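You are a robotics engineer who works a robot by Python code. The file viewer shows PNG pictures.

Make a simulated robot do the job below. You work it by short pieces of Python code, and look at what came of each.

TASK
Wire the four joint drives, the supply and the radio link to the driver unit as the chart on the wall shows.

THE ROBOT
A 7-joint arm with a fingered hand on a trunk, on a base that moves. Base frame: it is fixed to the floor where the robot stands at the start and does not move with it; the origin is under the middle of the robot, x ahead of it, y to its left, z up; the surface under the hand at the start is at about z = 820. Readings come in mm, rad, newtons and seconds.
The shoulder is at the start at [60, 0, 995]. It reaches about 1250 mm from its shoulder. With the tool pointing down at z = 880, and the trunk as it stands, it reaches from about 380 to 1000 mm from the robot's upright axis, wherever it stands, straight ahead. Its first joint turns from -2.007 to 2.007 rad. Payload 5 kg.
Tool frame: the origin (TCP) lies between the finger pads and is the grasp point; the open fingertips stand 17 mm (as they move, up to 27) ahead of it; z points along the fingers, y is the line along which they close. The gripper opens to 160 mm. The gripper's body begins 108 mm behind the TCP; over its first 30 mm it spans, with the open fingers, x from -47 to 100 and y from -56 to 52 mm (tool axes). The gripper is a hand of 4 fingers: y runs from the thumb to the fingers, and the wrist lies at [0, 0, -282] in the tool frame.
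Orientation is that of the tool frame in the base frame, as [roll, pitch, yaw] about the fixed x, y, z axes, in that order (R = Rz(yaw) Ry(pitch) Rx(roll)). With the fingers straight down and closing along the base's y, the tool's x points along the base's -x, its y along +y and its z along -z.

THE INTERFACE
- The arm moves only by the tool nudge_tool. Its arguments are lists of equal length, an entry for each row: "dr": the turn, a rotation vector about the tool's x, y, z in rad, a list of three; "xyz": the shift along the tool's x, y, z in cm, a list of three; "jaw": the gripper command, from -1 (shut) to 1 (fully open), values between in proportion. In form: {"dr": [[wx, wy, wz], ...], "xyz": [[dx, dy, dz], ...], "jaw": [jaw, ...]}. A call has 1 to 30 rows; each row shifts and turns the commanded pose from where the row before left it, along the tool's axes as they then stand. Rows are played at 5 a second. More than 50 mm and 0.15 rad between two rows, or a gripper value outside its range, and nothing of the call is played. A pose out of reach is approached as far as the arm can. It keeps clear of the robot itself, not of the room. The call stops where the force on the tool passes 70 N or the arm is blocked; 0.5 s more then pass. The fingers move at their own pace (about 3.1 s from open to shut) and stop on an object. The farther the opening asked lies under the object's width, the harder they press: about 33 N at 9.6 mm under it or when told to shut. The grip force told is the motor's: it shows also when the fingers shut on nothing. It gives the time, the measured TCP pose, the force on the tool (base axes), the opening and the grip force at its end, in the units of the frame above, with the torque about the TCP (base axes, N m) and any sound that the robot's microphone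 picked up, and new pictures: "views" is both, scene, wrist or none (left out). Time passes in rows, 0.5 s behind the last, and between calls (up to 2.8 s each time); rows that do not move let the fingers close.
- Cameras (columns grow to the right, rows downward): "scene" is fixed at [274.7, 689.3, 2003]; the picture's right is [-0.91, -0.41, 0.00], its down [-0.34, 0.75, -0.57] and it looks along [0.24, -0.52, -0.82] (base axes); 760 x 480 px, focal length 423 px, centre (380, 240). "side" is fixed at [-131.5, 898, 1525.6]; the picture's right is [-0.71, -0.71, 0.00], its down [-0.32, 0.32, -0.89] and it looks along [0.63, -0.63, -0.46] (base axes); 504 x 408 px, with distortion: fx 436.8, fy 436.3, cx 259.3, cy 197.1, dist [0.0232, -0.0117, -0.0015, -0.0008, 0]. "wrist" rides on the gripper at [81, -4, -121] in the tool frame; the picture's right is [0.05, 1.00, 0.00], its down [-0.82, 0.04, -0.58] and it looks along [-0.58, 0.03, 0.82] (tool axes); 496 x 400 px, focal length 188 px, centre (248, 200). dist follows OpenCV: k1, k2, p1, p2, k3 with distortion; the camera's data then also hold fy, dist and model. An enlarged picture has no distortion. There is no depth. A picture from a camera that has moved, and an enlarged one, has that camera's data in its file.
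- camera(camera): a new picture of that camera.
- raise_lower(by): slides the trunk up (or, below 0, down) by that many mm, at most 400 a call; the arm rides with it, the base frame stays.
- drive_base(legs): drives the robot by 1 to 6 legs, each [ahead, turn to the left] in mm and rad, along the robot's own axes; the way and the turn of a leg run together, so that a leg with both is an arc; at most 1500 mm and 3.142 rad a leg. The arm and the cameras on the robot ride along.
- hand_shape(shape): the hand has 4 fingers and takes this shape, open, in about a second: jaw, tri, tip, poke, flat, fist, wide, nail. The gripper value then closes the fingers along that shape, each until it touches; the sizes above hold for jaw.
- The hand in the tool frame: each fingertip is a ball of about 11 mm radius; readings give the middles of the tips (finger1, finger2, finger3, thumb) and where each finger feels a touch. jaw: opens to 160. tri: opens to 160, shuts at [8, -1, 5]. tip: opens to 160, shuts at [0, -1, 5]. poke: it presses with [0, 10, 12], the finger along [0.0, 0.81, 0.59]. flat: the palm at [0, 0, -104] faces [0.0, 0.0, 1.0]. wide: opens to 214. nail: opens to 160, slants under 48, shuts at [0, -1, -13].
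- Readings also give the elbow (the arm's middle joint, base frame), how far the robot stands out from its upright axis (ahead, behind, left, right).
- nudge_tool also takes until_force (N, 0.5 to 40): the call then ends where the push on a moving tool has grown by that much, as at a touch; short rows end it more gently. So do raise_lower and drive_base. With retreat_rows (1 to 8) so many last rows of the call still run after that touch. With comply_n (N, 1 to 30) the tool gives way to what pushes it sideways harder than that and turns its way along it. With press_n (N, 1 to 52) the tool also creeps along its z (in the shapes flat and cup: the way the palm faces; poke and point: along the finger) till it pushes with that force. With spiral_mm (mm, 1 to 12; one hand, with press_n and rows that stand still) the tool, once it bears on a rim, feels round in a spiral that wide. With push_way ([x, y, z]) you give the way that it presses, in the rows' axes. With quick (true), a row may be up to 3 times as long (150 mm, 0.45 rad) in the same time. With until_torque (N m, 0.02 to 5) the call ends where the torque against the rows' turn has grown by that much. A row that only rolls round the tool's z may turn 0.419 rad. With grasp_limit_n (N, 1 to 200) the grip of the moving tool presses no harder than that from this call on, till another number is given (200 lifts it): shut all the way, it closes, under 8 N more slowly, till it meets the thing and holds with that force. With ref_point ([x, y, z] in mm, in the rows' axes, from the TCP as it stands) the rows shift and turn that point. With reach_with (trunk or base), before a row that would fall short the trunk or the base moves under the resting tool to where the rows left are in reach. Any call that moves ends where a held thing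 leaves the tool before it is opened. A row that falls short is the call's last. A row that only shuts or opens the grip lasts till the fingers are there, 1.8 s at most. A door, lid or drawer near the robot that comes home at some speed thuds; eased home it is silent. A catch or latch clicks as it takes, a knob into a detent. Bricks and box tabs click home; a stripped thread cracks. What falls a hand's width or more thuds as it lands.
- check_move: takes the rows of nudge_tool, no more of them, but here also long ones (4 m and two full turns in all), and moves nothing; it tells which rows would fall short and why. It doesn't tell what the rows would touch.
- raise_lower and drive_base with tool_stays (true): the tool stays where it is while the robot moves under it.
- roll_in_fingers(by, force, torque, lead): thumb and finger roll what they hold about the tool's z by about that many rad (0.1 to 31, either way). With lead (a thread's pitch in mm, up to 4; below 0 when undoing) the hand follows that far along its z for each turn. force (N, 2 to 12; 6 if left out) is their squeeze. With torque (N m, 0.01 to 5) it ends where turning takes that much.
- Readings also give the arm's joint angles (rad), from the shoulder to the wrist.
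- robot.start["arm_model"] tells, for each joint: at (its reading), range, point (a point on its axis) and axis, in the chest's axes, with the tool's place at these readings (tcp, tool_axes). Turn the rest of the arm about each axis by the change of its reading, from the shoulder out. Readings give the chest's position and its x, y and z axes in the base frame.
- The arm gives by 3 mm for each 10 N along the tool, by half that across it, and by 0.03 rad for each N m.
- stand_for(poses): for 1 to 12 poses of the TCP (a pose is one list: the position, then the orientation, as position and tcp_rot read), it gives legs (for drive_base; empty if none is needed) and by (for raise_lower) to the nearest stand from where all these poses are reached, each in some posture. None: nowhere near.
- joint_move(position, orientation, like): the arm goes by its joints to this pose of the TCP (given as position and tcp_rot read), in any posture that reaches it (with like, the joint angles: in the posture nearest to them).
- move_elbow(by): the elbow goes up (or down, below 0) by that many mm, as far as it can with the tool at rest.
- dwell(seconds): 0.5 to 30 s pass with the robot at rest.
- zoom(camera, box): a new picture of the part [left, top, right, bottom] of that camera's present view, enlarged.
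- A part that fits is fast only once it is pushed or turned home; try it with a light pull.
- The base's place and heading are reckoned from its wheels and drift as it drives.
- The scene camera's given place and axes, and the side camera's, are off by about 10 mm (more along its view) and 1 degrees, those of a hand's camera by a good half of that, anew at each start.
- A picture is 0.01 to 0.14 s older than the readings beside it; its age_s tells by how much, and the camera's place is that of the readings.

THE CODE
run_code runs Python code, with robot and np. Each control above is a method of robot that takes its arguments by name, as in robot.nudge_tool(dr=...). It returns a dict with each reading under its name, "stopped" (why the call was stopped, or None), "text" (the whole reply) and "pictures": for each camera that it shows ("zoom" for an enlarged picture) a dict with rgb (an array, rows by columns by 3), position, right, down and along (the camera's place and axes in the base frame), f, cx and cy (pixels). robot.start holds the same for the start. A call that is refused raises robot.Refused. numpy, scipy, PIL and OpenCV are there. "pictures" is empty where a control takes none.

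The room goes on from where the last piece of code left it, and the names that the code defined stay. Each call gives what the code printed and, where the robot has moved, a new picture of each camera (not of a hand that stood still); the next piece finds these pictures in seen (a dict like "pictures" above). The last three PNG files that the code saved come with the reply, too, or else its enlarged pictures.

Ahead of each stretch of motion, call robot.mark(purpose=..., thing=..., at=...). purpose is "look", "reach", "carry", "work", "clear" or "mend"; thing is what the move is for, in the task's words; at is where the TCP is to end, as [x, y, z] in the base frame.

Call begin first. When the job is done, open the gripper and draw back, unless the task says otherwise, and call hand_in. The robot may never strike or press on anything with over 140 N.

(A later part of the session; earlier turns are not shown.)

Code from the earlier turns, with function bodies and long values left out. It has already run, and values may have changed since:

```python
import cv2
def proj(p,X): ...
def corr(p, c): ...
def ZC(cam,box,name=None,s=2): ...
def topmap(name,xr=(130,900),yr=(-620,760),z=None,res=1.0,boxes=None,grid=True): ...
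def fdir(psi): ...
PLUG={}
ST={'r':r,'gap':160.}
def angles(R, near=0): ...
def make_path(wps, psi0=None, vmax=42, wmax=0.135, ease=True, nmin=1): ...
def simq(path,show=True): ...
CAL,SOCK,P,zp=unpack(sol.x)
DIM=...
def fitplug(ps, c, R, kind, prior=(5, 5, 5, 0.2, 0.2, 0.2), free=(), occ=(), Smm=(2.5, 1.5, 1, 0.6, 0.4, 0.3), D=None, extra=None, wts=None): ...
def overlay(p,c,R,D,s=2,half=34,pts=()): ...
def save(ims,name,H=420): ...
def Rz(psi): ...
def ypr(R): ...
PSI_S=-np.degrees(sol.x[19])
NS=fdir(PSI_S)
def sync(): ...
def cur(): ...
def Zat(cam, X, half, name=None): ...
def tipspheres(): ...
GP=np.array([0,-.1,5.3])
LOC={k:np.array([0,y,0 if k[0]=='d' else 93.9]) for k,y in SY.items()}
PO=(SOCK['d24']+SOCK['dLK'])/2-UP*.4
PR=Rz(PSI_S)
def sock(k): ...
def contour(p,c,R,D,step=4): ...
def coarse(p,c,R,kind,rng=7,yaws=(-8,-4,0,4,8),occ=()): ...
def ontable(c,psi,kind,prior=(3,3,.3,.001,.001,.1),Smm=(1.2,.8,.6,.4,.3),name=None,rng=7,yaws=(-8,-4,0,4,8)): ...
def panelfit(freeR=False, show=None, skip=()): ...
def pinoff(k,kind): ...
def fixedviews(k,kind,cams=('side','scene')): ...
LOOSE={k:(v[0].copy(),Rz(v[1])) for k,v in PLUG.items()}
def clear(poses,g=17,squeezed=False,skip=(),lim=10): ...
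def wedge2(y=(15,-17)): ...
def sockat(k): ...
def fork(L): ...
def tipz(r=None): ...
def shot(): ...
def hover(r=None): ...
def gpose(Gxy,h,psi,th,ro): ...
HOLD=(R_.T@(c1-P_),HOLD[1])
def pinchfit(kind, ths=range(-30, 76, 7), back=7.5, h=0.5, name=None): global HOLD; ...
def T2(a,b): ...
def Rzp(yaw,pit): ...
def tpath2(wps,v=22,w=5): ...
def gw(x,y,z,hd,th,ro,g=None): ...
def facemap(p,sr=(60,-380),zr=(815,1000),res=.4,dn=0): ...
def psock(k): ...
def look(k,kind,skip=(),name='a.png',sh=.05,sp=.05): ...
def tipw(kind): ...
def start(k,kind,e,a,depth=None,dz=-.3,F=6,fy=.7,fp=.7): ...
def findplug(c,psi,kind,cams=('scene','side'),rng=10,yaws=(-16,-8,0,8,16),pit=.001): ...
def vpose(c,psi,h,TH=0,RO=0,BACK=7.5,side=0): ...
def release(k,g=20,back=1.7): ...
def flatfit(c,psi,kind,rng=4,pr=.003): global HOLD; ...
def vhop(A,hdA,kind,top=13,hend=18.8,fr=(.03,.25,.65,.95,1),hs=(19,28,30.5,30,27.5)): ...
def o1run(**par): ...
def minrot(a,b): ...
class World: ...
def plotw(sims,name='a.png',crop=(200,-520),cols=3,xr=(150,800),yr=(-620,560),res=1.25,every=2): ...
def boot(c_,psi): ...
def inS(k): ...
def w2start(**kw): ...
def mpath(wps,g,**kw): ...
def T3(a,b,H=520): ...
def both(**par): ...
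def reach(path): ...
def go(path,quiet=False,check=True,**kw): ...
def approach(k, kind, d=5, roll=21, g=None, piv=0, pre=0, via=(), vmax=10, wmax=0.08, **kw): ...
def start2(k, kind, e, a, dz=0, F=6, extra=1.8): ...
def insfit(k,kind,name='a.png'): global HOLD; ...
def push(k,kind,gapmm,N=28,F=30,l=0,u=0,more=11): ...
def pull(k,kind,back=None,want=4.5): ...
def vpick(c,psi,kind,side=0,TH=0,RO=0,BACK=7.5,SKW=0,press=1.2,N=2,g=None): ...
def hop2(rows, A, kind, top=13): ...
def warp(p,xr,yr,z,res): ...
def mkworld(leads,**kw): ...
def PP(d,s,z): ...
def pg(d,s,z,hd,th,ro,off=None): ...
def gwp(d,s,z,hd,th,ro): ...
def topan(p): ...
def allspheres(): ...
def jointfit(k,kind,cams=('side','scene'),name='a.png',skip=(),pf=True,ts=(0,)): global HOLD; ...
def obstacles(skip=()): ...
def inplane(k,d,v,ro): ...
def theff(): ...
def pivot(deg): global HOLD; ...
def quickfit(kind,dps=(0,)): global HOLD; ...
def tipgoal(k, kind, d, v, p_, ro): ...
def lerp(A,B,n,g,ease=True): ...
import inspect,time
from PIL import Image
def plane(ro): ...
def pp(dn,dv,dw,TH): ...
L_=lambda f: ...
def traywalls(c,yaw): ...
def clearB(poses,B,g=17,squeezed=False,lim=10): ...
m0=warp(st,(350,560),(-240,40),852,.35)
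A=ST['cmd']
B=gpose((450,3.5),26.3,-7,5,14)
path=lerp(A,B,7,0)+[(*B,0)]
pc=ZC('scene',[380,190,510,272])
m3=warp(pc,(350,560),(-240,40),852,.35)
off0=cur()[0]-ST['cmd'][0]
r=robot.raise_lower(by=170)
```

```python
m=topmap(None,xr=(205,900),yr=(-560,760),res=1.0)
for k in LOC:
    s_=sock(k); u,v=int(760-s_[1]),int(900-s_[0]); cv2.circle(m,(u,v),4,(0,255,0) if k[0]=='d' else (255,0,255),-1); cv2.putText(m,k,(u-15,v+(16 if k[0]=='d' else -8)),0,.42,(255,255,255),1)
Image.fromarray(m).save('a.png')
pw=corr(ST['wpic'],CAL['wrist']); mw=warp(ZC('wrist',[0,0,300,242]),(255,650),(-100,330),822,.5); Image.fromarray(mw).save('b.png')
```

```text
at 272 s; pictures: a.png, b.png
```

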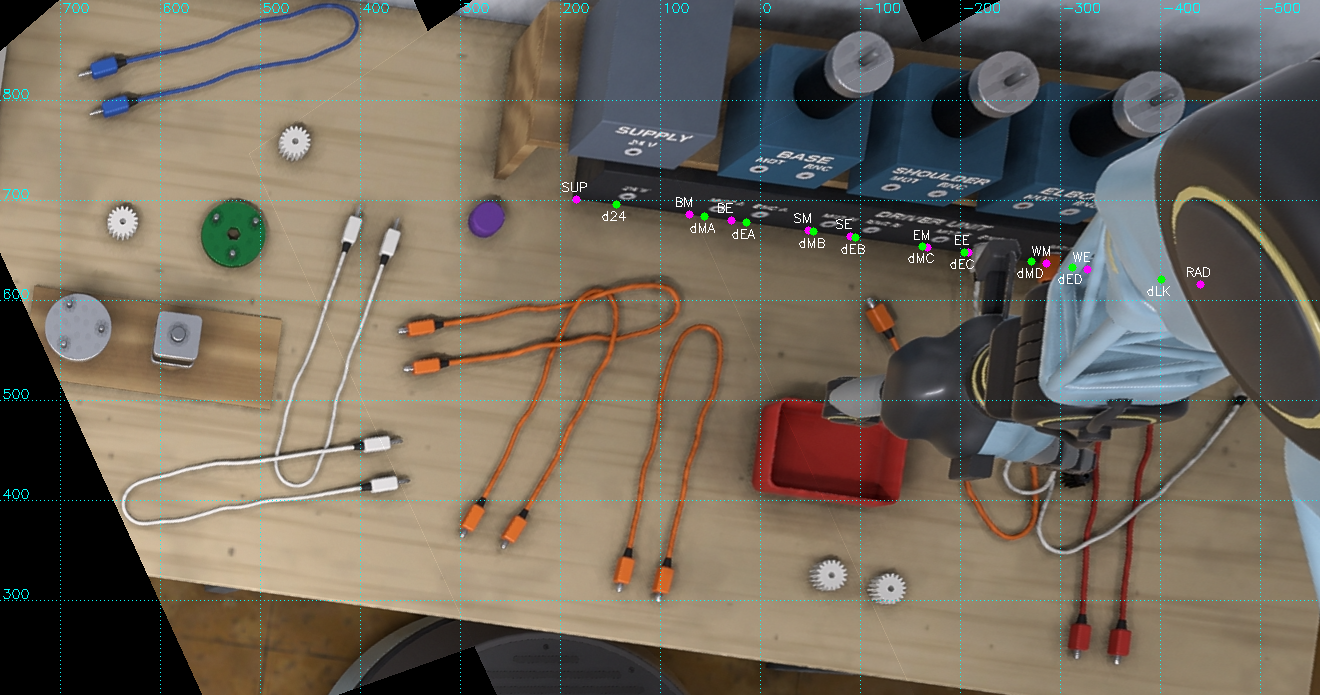

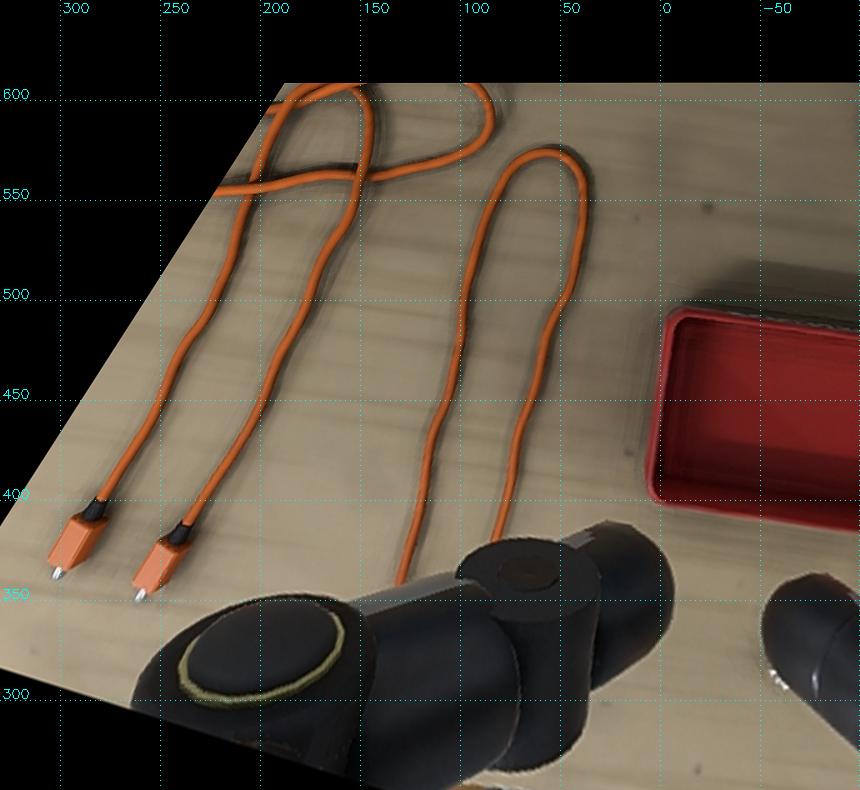

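```python
cA,psA,ims=findplug(PLUG['O2a'][0],PLUG['O2a'][1],'O'); cB,psB,ims2=findplug(PLUG['O2b'][0],PLUG['O2b'][1],'O')
cO1,psO1,ims3=findplug((583,-118),25,'O'); LOOSE['O1a']=(cO1,Rz(psO1))
hA=psA-360; G=cA-fdir(psA)*6.5
p1=make_path([gw(390,70,950,-100,2,6,16.8),gw(G[0],G[1],820.2+42,hA,0,1,16.8)],vmax=40); reach(p1)
GB=cB+fdir(psB)*0
rest=[gw(G[0],G[1],833,hA,0,1),gw(*GB[:2],850,hA,0,1),gw(*GB[:2],840,hA,0,2),gw(*GB[:2],840,hA,62,7),gw(GB[0]+15,GB[1]-15,868,hA+15,62,8),gw(420,75,880,-110,60,8),gw(530,20,880,-55,58,10),gw(600,-110,880,-15,55,18),gwp(40,-34,846,-8,55,21)]
pall=make_path([gw(390,70,950,-100,2,6,16.8),gw(G[0],G[1],820.2+42,hA,0,1,16.8)]+rest,vmax=30)
out=simq(pall,False); print(len(pall)); print(out[::3].round(2)); print(clear([q[:2] for q in pall[45:]],g=9,squeezed=True,skip=('O2a','O2b'),lim=6))
W0=mkworld(['O2']); W0.step(300); sims=[]
def tp(x,y,z,hd): return (x+6.5*np.cos(np.radians(hd)),y+6.5*np.sin(np.radians(hd)),z,hd,0)
V={'a':[tp(*G[:2],827,hA),tp(*GB[:2],843,hA),tp(GB[0]+15,GB[1]-15,868,hA+15),tp(420,75,880,-110),tp(530,20,880,-55),tp(600,-110,880,-15),(*(sock('dMC')-NS*30),-8,0),(*inS('dMC')[0],-8,0)],
   'b':[tp(*G[:2],827,hA),tp(*GB[:2],843,hA),tp(GB[0]+15,GB[1]-15,868,hA+15),tp(400,50,900,-110),tp(500,-50,900,-55),tp(590,-140,880,-15),(*(sock('dMC')-NS*30),-8,0),(*inS('dMC')[0],-8,0)],
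   'c':[tp(*G[:2],827,hA),tp(*GB[:2],843,hA),tp(GB[0]+25,GB[1]-15,868,hA+15),tp(480,90,870,-120),tp(580,20,865,-65),tp(615,-100,870,-25),(*(sock('dMC')-NS*30),-8,0),(*inS('dMC')[0],-8,0)]}
for k,w in V.items():
    W=fork(W0); W.run('O2a',tpath2(w,v=25,w=7)); W.report(['O2b'],k); sims.append((W,k))
plotw(sims,crop=(300,-300))
```

```text
found [320.1  99.8 826.3] [166.5  -0.    0. ]
found [329.8 138.5 826.1] [166.4  -0.    0. ]
found [ 580.9 -116.3  826.4] [30.4 -0.   0. ]
26 rows: every row is in reach
63
[[-0.81  1.04 -0.62  2.41  2.    0.31  0.15  0.  ]
 [-0.62  0.97 -0.42  2.38  1.82  0.17  0.64  0.  ]
 [-0.48  0.96 -0.27  2.37  1.77  0.12  1.05  0.  ]
 [-0.49  1.   -0.28  2.37  1.92  0.22  1.3   0.  ]
 [-0.52  1.06 -0.3   2.39  2.11  0.34  1.53  0.  ]
 [-0.55  1.11 -0.31  2.42  2.29  0.44  1.78  0.  ]
 [-0.57  1.15 -0.28  2.45  2.46  0.51  2.04  0.  ]
 [-0.57  1.19 -0.24  2.47  2.65  0.57  2.29  0.  ]
 [-0.55  1.28 -0.16  2.44  2.85  0.6   2.53  0.  ]
 [-0.64  1.32 -0.14  2.36  2.86  0.57  2.65  0.  ]
 [-0.06  1.32  0.16  2.19  2.41  0.06  2.64  0.  ]
 [ 0.44  1.58  0.56  1.91  2.37 -0.68  2.41  0.  ]
 [ 0.52  1.77  0.7   1.65  2.44 -1.19  2.25  0.  ]
 [ 0.35  1.73  0.73  1.6   2.32 -1.41  2.13  0.  ]
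 [ 0.16  1.69  0.68  1.59  2.21 -1.51  1.98  0.  ]
 [-0.02  1.62  0.59  1.64  2.07 -1.51  1.83  0.  ]
 [-0.18  1.55  0.46  1.73  1.89 -1.44  1.7   0.  ]
 [-0.32  1.49  0.31  1.85  1.65 -1.32  1.63  0.  ]
 [-0.42  1.46  0.12  1.99  1.3  -1.19  1.67  0.  ]
 [-0.42  1.49 -0.11  2.12  0.8  -1.19  1.76  0.  ]
 [-0.32  1.58 -0.3   2.1   0.4  -1.3   1.75  0.  ]]
{'O1a/tDIP': -0.9, 'O1a/tmid': 2.5, 'O1a/ttip': 4.5}
a O2b [374 127 827] [166   0   0] {}
b O2b [344 137 827] [161   0   0] {}
c O2b [426 150 827] [160   0   0] {}
at 272 s; pictures: scene, wrist, side, a.png
```

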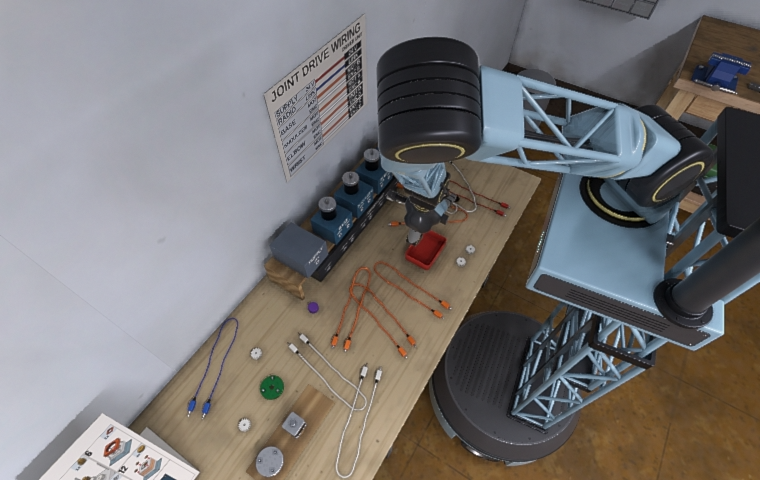

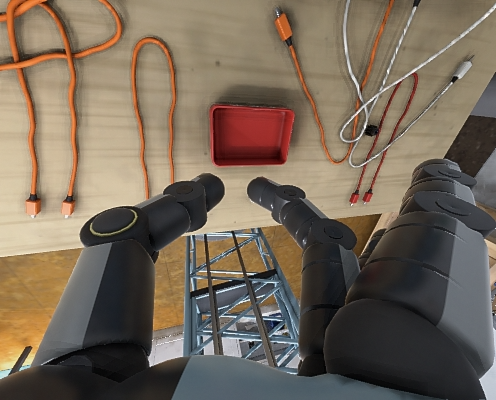

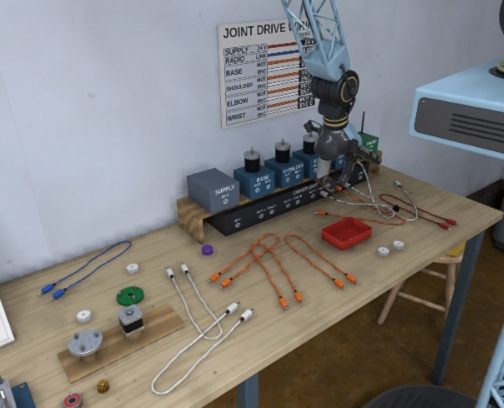

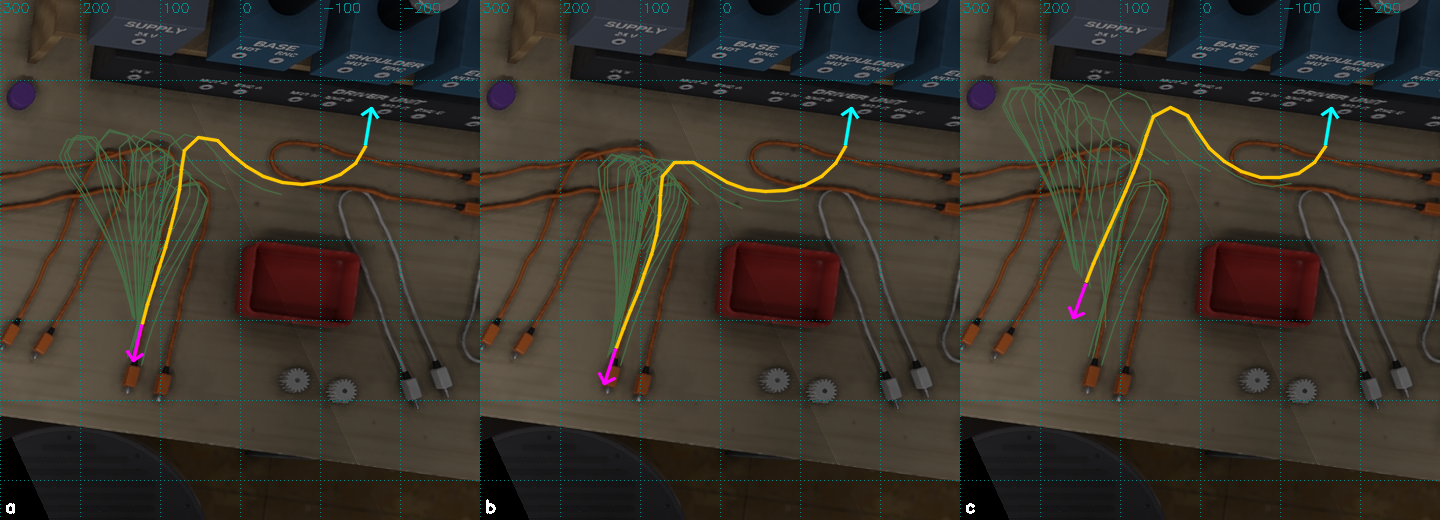

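```python
robot.mark(purpose='reach',thing='orange lead for WRIST MOT, first plug',at=[326,98,838])
r=go(p1+[p1[-1]],grasp_limit_n=2)
cA,psA,im=ontable(cA,psA,'O'); cB,psB,im2=ontable(cB,psB,'O'); save([im,im2],'a.png',450)
```

```text
27 rows: every row is in reach
t 277.9 P [326.7 100.  870.1] ang [166.4   0.2   1.2] F [0.3, 0.6, 0.6] T [-0.02, 0.04, -0.01] gap 15.8 grip 0.1 stop None
    fingertips: [[30.0, 124.4, -14.7], [0.1, 18.5, 7.1], [-30.6, 125.2, -14.6], [-0.5, -21.3, 3.9]]
    joint angles: [-0.546, 1.3, -0.152, 2.423, 2.854, 0.611, 2.553]
    elbow: [481.0, 250.4, 1556.4]
    joints allow a turn about the tool's z of: [0.349, -2.793]
    off aim [-1.03  1.92  1.33] [ 0.34  0.06 -0.09]
on table [319.82  99.11 825.33] [166.1  -0.    0. ]
on table [329.37 138.06 825.32] [166.1   0.   -0. ]
at 278 s; pictures: scene, wrist, side, a.png
```

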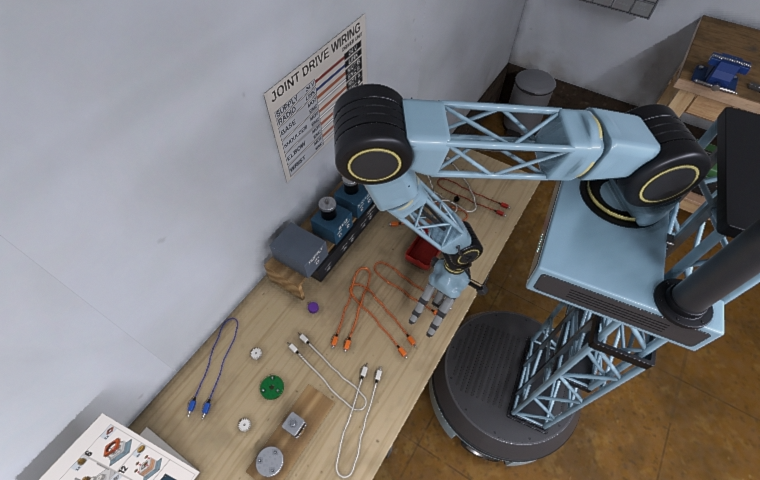

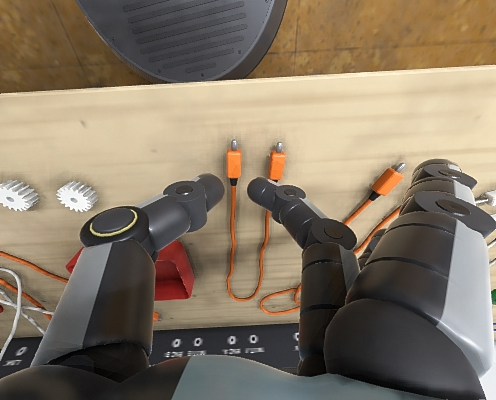

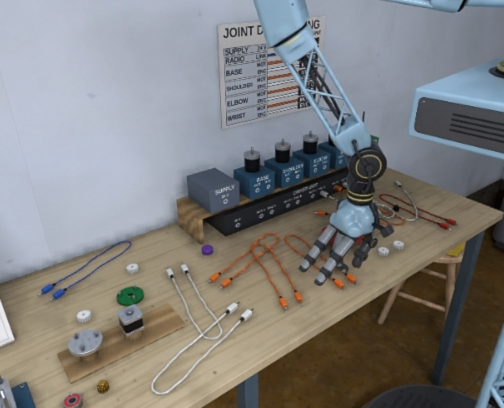

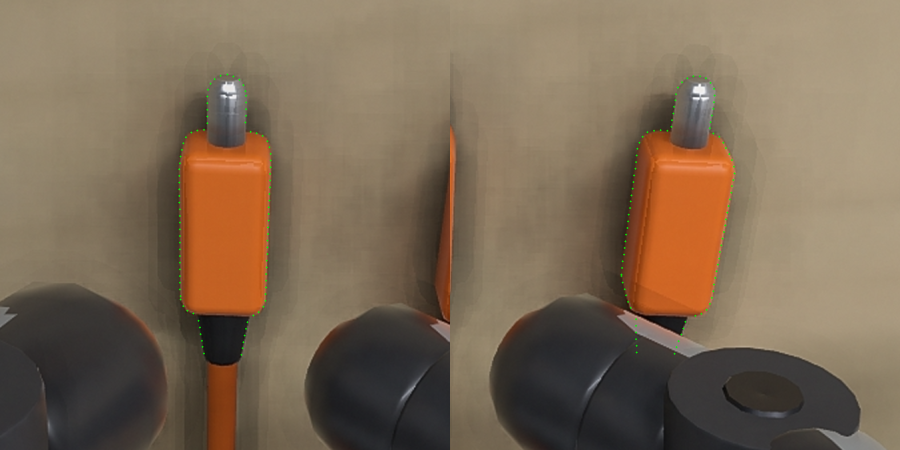

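```python
psA-=360; psB-=360
cc,RR,im=vpick(cA,psA,'O',RO=1,SKW=0,BACK=6.5); save([im],'a.png',450)
```

```text
9 rows: every row is in reach
t 280.5 P [325.2  98.3 839.2] ang [166.1  -0.1   1. ] F [1.2, -2.3, 5.7] T [-0.18, 0.05, 0.03] gap 10.4 grip 2.3 stop None
    mean force: [0.65, -2.15, 5.48]
    fingertips: [[29.7, 115.8, -7.7], [-0.2, 15.2, 6.6], [-29.6, 117.3, -7.5], [0.0, -19.7, 4.3]]
    touch: [-, [0.5, 6.1, 5.9], -, [-0.6, -18.1, 15.6]]
    joint angles: [-0.555, 1.368, -0.154, 2.37, 2.862, 0.625, 2.567]
    elbow: [485.8, 257.2, 1522.7]
    joints allow a turn about the tool's z of: [0.349, -2.269]
    off aim [-1.74  1.63  1.6 ] [ 0.07  0.13 -0.07]
   tip heights f1 26.6 f2 10.4 f3 26.3 thumb 12.0
plug [319.8  98.5 824.1] [166.1  -0.    0. ] tool c [ 5.23 -0.91 12.78] h by touch [-0.5, 11.3]
   over top: finger 0.5 thumb 2.0 | from front: 18.2 18.2
at 281 s; pictures: scene, wrist, side, a.png
```

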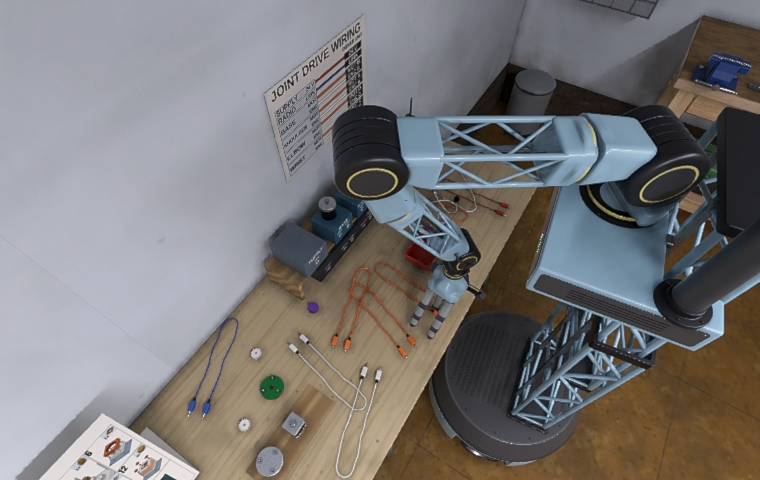

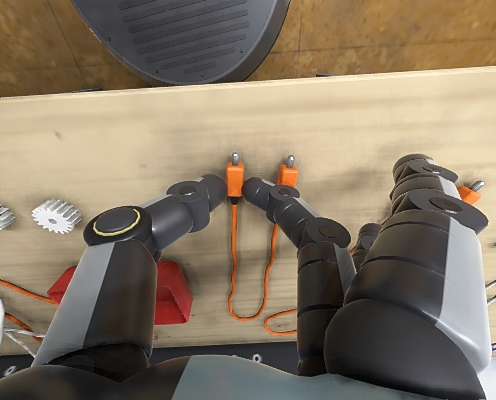

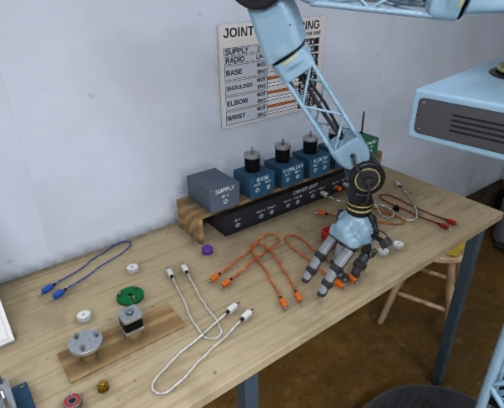

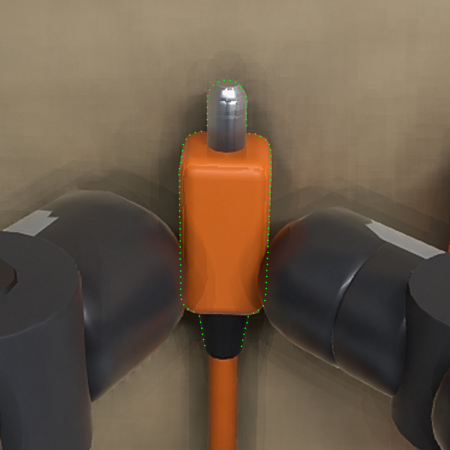

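```python
robot.mark(purpose='reach',thing='orange plug: rest it on its twin to grip its flat sides',at=[332,138,843])
ST['G']=ST['G'][:3]; LOOSE.pop('O2a',None)
cc,RR,im=vhop(cB-fdir(psB)*2.5,psB+4,'O',hend=16.4,hs=(16.5,26,28.5,28,25.5))
if im is not None: save([im],'a.png',450)
```

```text
10 rows: every row is in reach
t 282.9 P [333.  136.8 843.3] ang [169.8   0.1   0.3] F [-0.7, 0.6, 0.8] T [0.0, -0.01, -0.02] gap 9.7 grip 2.1 stop None
    fingertips: [[29.7, 115.8, -7.7], [-0.2, 14.7, 6.3], [-29.3, 114.6, -7.2], [-0.9, -17.2, 4.3]]
    touch: [-, [0.0, 5.3, 8.1], -, [-0.2, -6.7, 3.7]]
    joint angles: [-0.646, 1.335, -0.14, 2.334, 2.869, 0.543, 2.597]
    elbow: [460.1, 292.5, 1542.5]
    joints allow a turn about the tool's z of: [0.349, -2.618]
    off aim [-0.31  1.56  0.88] [ 0.34  0.26 -0.32]
   tip heights f1 31.0 f2 16.4 f3 30.2 thumb 18.2
plug [327.1 138.7 838.8] [167.1  -0.2  -0.1] tool c [6.24 0.13 4.05] h by touch [1.8, -0.6]
   over top: finger -8.5 thumb -6.5 | from front: 18.5 20.0
at 283 s; pictures: scene, wrist, side, a.png
```

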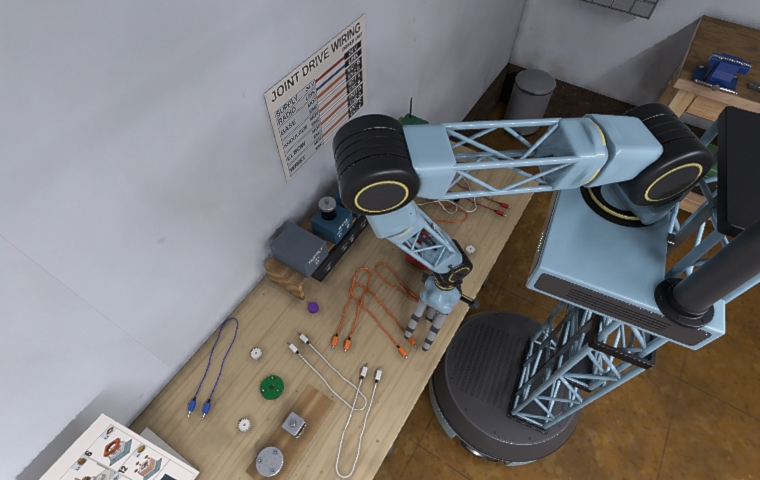

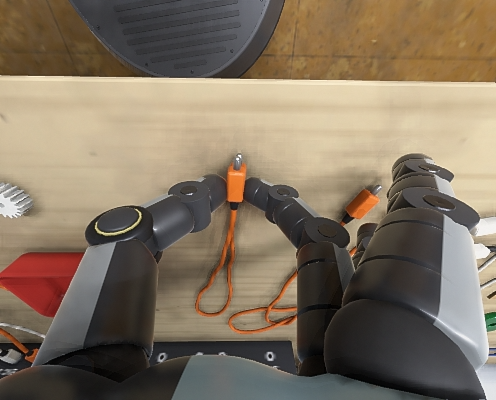

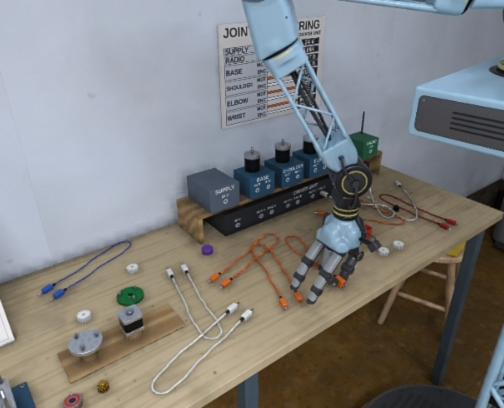

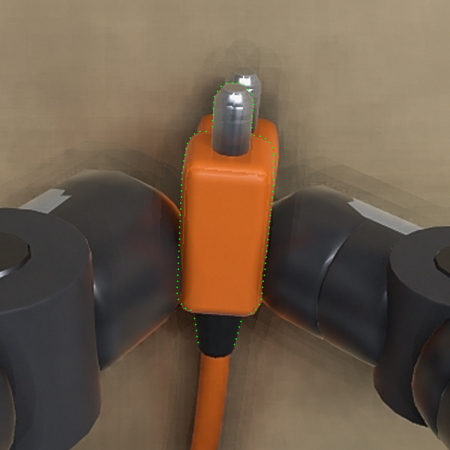

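```python
A,hd0,_=ST['G']; h0=(ST['cmd'][0]+ST['cmd'][1]@GP)[2]-820.2
fs_=np.cumsum([.5,.9,1,1,1,1,1,1,.9,.6]); fs_/=fs_[-1]
path=[(*gpose(A,h0+1.6*min(1,f_*2),hd0+13*f_,66*f_,10.5*f_),6) for f_ in fs_]; path+=[path[-1]]
print(clear([q[:2] for q in path],g=10,skip=('O2b',),lim=8)); print(clear([q[:2] for q in path],g=10,squeezed=True,skip=('O2b',),lim=8)); reach(path); o=simq(path)
```

```text
{'table/tnail': 0.8, 'table/ftip': 5.5, 'table/ttip': 2.6, 'O3a/f3': -1.2, 'table/tDIP': 3.0, 'table/tMCP': 8.0}
{'table/f3': -1.6, 'table/tnail': 0.8, 'table/ftip': 5.5, 'table/ttip': 2.6, 'O3a/f3': -1.6, 'table/tDIP': 3.0, 'table/tMCP': 8.0}
11 rows: every row is in reach
[[-0.57  1.32 -0.12  2.31  2.78  0.47  2.59  0.  ]
 [-0.41  1.3  -0.04  2.26  2.62  0.32  2.59  0.  ]
 [-0.2   1.31  0.09  2.19  2.45  0.1   2.58  0.  ]
 [ 0.03  1.35  0.26  2.11  2.34 -0.17  2.54  0.  ]
 [ 0.21  1.44  0.41  2.02  2.32 -0.44  2.44  0.  ]
 [ 0.32  1.53  0.51  1.92  2.34 -0.67  2.34  0.  ]
 [ 0.37  1.61  0.58  1.81  2.38 -0.88  2.25  0.  ]
 [ 0.39  1.7   0.63  1.7   2.41 -1.07  2.18  0.  ]
 [ 0.39  1.77  0.67  1.6   2.43 -1.24  2.13  0.  ]
 [ 0.38  1.82  0.69  1.53  2.44 -1.34  2.1   0.  ]
 [ 0.4   1.83  0.71  1.53  2.42 -1.36  2.11  0.  ]]
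[ 0.4   1.83  0.71  1.53  2.42 -1.36  2.11  0.  ] max step 0.27
at 283 s; pictures: scene, wrist, side
```

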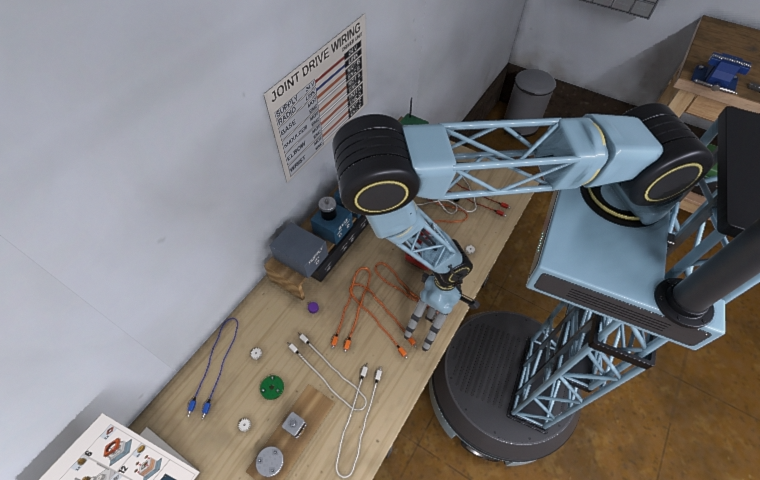

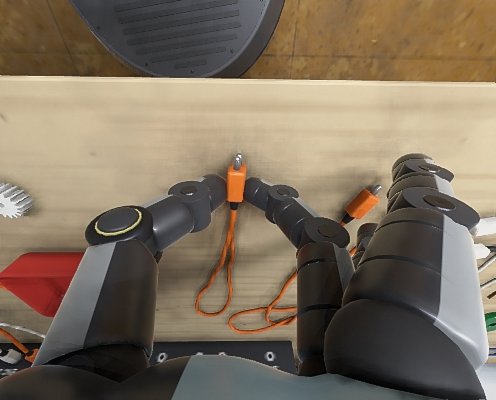

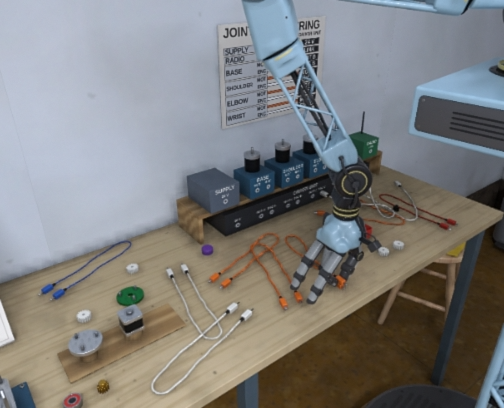

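```python
fs_=np.cumsum([.5,.9,1,1,1,1,1,1,1,1,.9,.6]); fs_/=fs_[-1]
path=[(*gpose(A,h0+2.4*min(1,f_*3),hd0+15*f_,66*f_,12.5*f_**.75),6) for f_ in fs_]; path+=[path[-1]]
print(clear([q[:2] for q in path],g=10,skip=('O2b',),lim=6))
robot.mark(purpose='carry',thing='orange plug for MOT C: tilt the hand behind it',at=sockat('dMC'))
r=go(path); tipz(); pivot(-60); t0,(p_,c_,R__)=quickfit('O',dps=(-12,-6,0,6)); print(c_.round(1),ypr(R__).round(1)); save([overlay(p_,c_,R__,DIM['O'])],'a.png',450)
```

```text
{'table/tnail': 1.0, 'table/ftip': 5.9, 'table/ttip': 2.9, 'O3a/f3': 4.2, 'table/tDIP': 2.7}
13 rows: every row is in reach
t 286.3 P [337.7 136.7 843.1] ang [-175.    65.9   12.6] F [-0.4, 0.8, 1.1] T [-0.02, -0.02, -0.01] gap 5.2 grip 0.4 stop None
    fingertips: [[30.3, 115.0, -6.9], [-0.2, 12.7, 7.4], [-29.8, 119.4, -10.3], [0.2, -16.1, 4.3]]
    touch: [-, [0.8, 6.6, 7.0], -, [-2.3, -8.3, 3.4]]
    joint angles: [0.298, 1.756, 0.604, 1.534, 2.56, -1.286, 1.976]
    elbow: [531.3, -122.0, 1340.6]
    joints allow a turn about the tool's z of: [1.222, -1.047]
    off aim [-0.18  2.07  1.72] [ 0.16  0.11 -0.3 ]
   tip heights f1 77.6 f2 22.3 f3 26.3 thumb 17.6
quick: score 0.44 th_eff 62.6   over top: finger -6.6 thumb -8.7 | from front: 15.6 21.6
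[328.2 137.9 842.4] [178.3  -5.   -6.6]
at 286 s; pictures: scene, wrist, side, a.png
```

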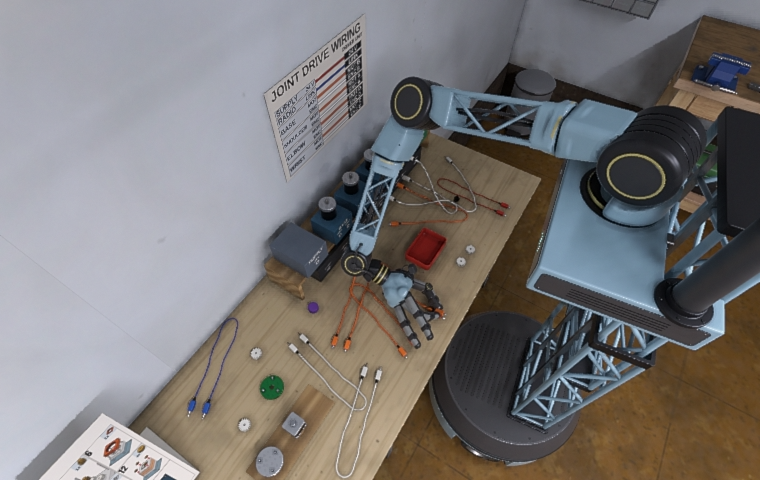

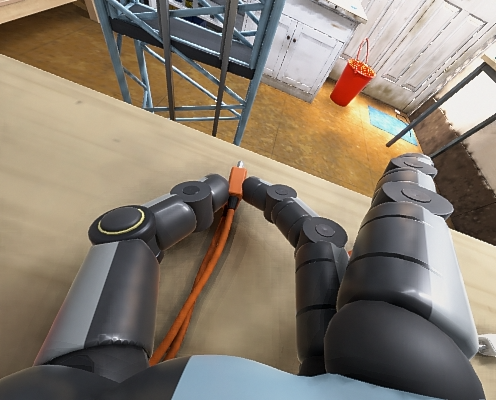

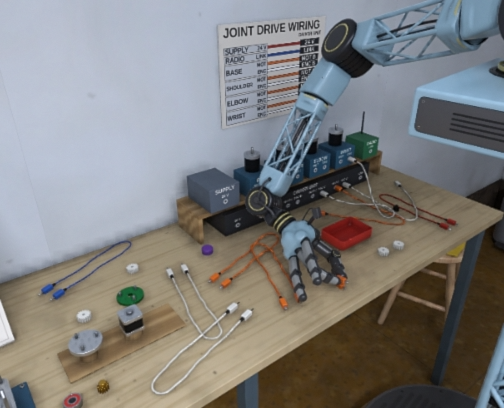

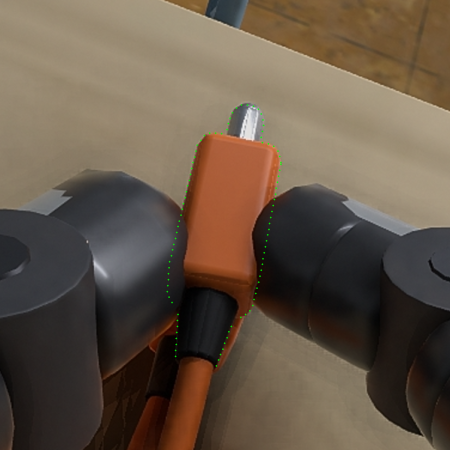

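```python
cc,RR,im=pinchfit('O',ths=(45,55,65,75),back=6,h=0)
ims=[im]
for cam in ('side','scene'):
    p=Zat(cam,cc,25); s=4; I=cv2.resize(p['rgb'],None,fx=s,fy=s,interpolation=cv2.INTER_CUBIC)
    for X in contour(p,cc,RR,DIM['O'],step=2.5)[:,4:6]: cv2.circle(I,(int(X[0]*s),int(X[1]*s)),1,(0,255,0),-1)
    u,v=(proj(p,cc)*s).astype(int); ims.append(I[max(0,v-220):v+220,max(0,u-260):u+220])
save(ims,'a.png',520); p=Zat('wrist',cc,22); save([p['rgb']],'b.png',700)
```

```text
score 0.30 plug [326.3 138.5 841.3] ypr [-179.9    5.1  -11.2] th_eff 72.1 skew -3.5 [ 3.1  1.2 11.5]
   over top: finger -7.3 thumb -7.7 | from front: 18.3 22.2
at 286 s; pictures: a.png, b.png
```

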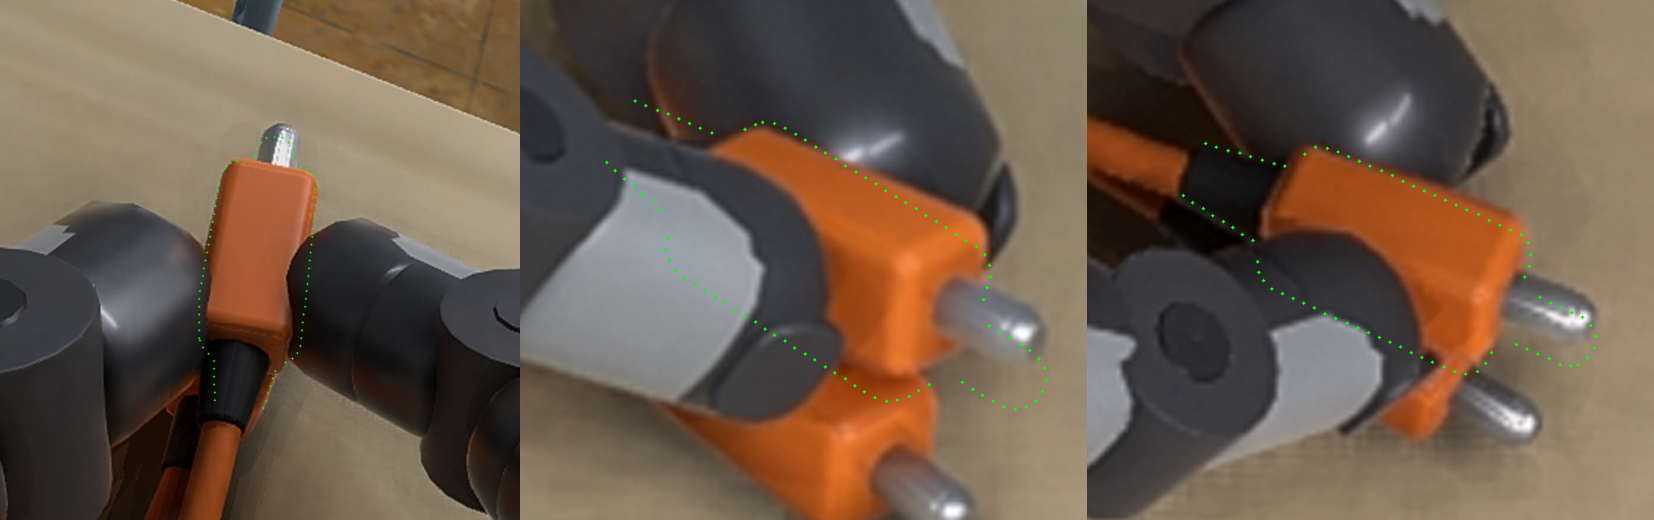

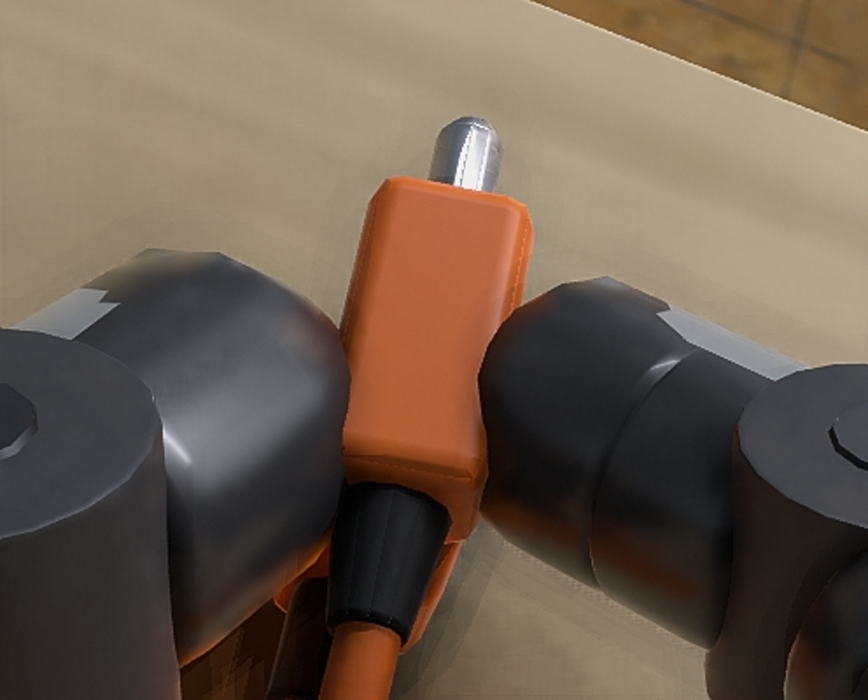

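```python
def fit3(c0,R0,kind,cams=('wrist','side','scene'),prior=(3,3,3,.15,.15,.15),rng=3):
    global HOLD
    P_,R_=cur(); ps=[Zat(cam,c0,36 if cam=='wrist' else 25) for cam in cams]; occ=tipspheres()
    c1,R1=coarse(ps[0],c0,R0,kind,rng=rng,occ=occ,yaws=(-4,0,4)) if rng else (c0,R0)
    c1,R1,_=fitplug(ps,c1,R1,kind,prior=prior,occ=occ,Smm=(2,1.5,1.1,.7,.5,.4),wts=[1]+[1.3]*(len(cams)-1))
    HOLD=(R_.T@(c1-P_),R_.T@R1); print('plug',c1.round(1),ypr(R1).round(1),'th_eff %.1f skew %.1f'%(theff(),np.degrees(np.arcsin(-HOLD[1][1,0]))),end=''); wedge2()
    ims=[overlay(ps[0],c1,R1,DIM[kind])]
    for p in ps[1:]:
        s=4; I=cv2.resize(p['rgb'],None,fx=s,fy=s,interpolation=cv2.INTER_CUBIC)
        for X in contour(p,c1,R1,DIM[kind],step=2.5)[:,4:6]: cv2.circle(I,(int(X[0]*s),int(X[1]*s)),1,(0,255,0),-1)
        u,v=(proj(p,c1)*s).astype(int); ims.append(I[max(0,v-220):v+220,max(0,u-240):u+240])
    return c1,R1,ims
cc,RR,ims=fit3(c_,R__,'O',rng=0); save(ims,'a.png',520)
```

```text
plug [327.7 137.9 841.6] [178.6  -7.5  -6.8] th_eff 60.1 skew -7.6   over top: finger -5.7 thumb -7.4 | from front: 16.1 22.1
at 286 s; pictures: a.png
```

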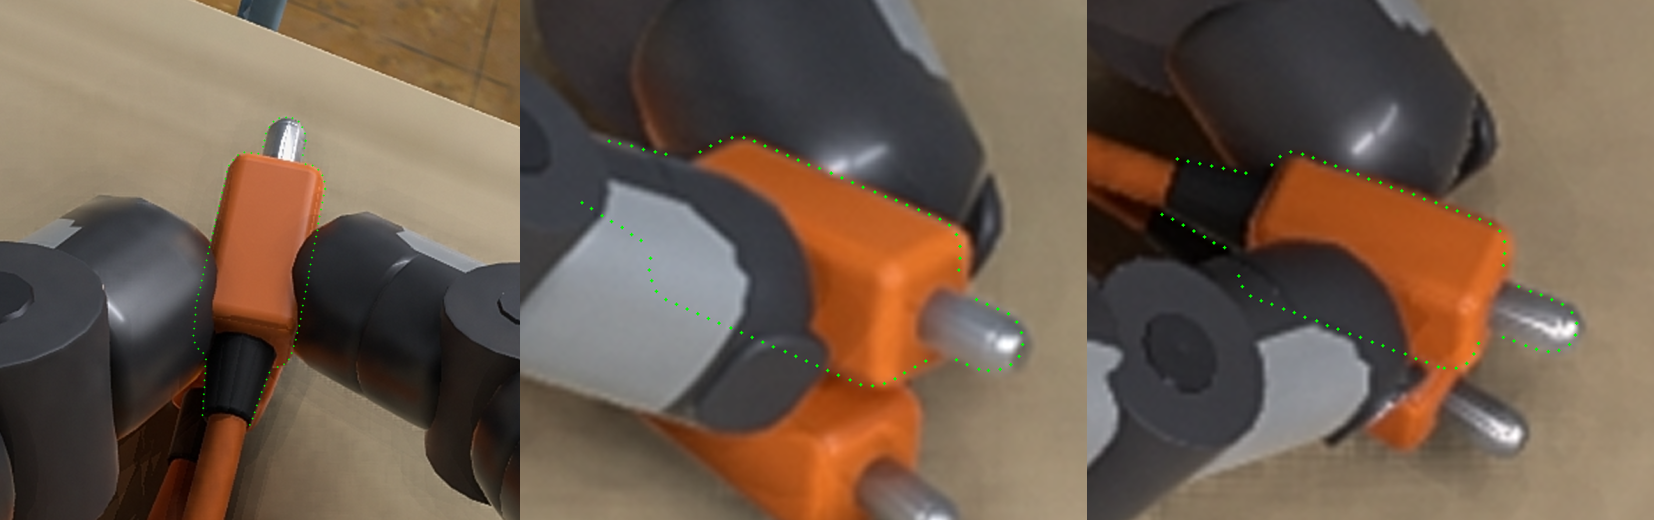

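```python
ST['pan']=(PO,PR); LOOSE['O2b']=(cB,Rz(psB))
hd=angles(ST['cmd'][1],-180)[0]
wps=[gw(338,130,860,hd+6,64,12),gw(400,55,896,-112,60,10),gw(500,-45,898,-58,58,12),gw(578,-135,878,-19,57,16),gwp(40,-34+2,848,PSI_S,57,18)]
path=[(*ST['cmd'],0)]*2+mpath(wps,0,psi0=-180,vmax=36,wmax=.145); path+=[path[-1]]
print(len(path),clear([q[:2] for q in path[3:]],g=9,squeezed=True,skip=('O2b',),lim=6)); reach(path); o=simq(path)
```

```text
25 {'O1a/tDIP': 0.9, 'O1a/tmid': 5.3}
25 rows: every row is in reach
[[ 0.32  1.78  0.64  1.52  2.51 -1.32  2.    0.  ]
 [ 0.31  1.74  0.7   1.59  2.37 -1.39  2.05  0.  ]
 [ 0.14  1.66  0.66  1.64  2.21 -1.48  1.93  0.  ]
 [-0.02  1.57  0.55  1.73  2.03 -1.47  1.79  0.  ]
 [-0.17  1.49  0.39  1.87  1.8  -1.37  1.68  0.  ]
 [-0.3   1.44  0.19  2.03  1.46 -1.23  1.67  0.  ]
 [-0.36  1.47 -0.05  2.15  0.96 -1.21  1.79  0.  ]
 [-0.31  1.59 -0.29  2.13  0.44 -1.35  1.83  0.  ]
 [-0.25  1.64 -0.33  2.05  0.31 -1.38  1.76  0.  ]]
[-0.25  1.64 -0.33  2.05  0.31 -1.38  1.76  0.  ] max step 0.18
at 286 s; pictures: scene, wrist, side
```

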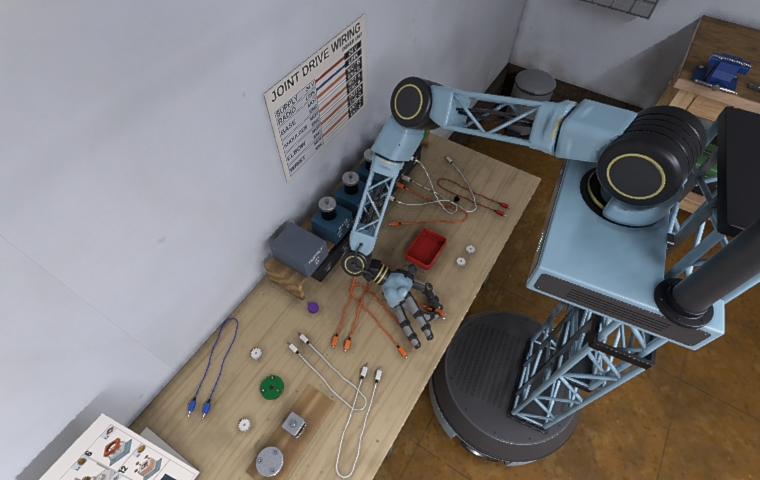

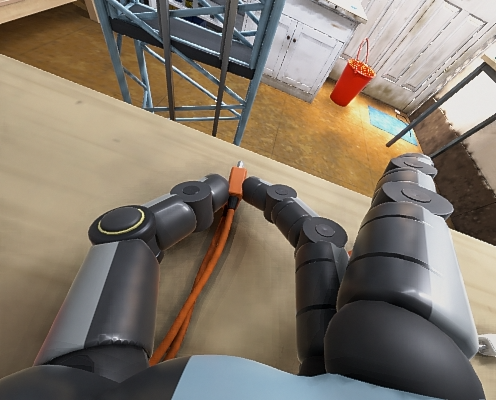

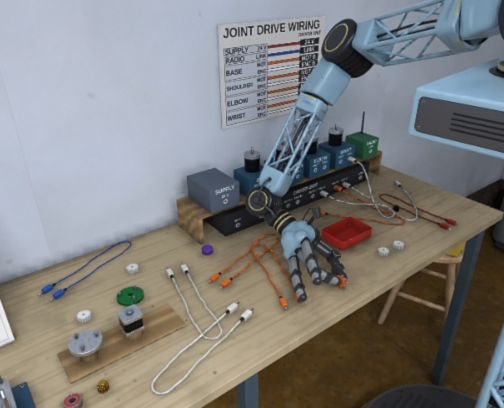

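```python
robot.mark(purpose='carry',thing='orange lead, plug for driver MOT C',at=sockat('dMC'))
r=go(path,check=False,grasp_limit_n=10)
t0,(p_,c_,R__)=quickfit('O',dps=(0,8,16)); panelfit(skip=('dMC',)); e,a=pinoff('dMC','O')
save([overlay(p_,c_,R__,DIM['O'])]+fixedviews('dMC','O'),'a.png',480)
```

```text
t 291.9 P [ 610.4 -153.4  851.8] ang [-8.1 56.8 17.7] F [1.2, 0.3, -0.5] T [0.0, 0.01, 0.0] gap 4.7 grip 10.3 stop None
    fingertips: [[29.9, 94.7, 5.3], [-0.1, 11.0, 6.4], [-29.8, 97.5, 4.5], [-0.4, -13.9, 3.0]]
    touch: [-, [-0.2, 5.7, 5.8], -, [-0.5, -7.7, 3.1]]
    joint angles: [-0.176, 1.611, -0.279, 2.054, 0.274, -1.405, 1.689]
    elbow: [552.8, 77.7, 1403.0]
    joints allow a turn about the tool's z of: [2.793, -1.222]
    off aim [1.04 0.39 0.78] [ 0.39 -0.03 -0.37]
quick: score 0.47 th_eff 58.4   over top: finger -6.1 thumb -6.9 | from front: 17.3 21.1
panel shift [ 0.51 -0.79  0.55] turn [ 0.1  -0.03 -0.05] R 7.13 EM:48/0.03 EE:48/0.05 WM:48/0.03 dMB:48/0.04 dEB:48/0.05 dLK:0/9.00
dMC pin tip: in -11.28 left 1.16 up 3.65 | yaw -4.2 pitch(up) -0.3
at 292 s; pictures: scene, wrist, side, a.png
```

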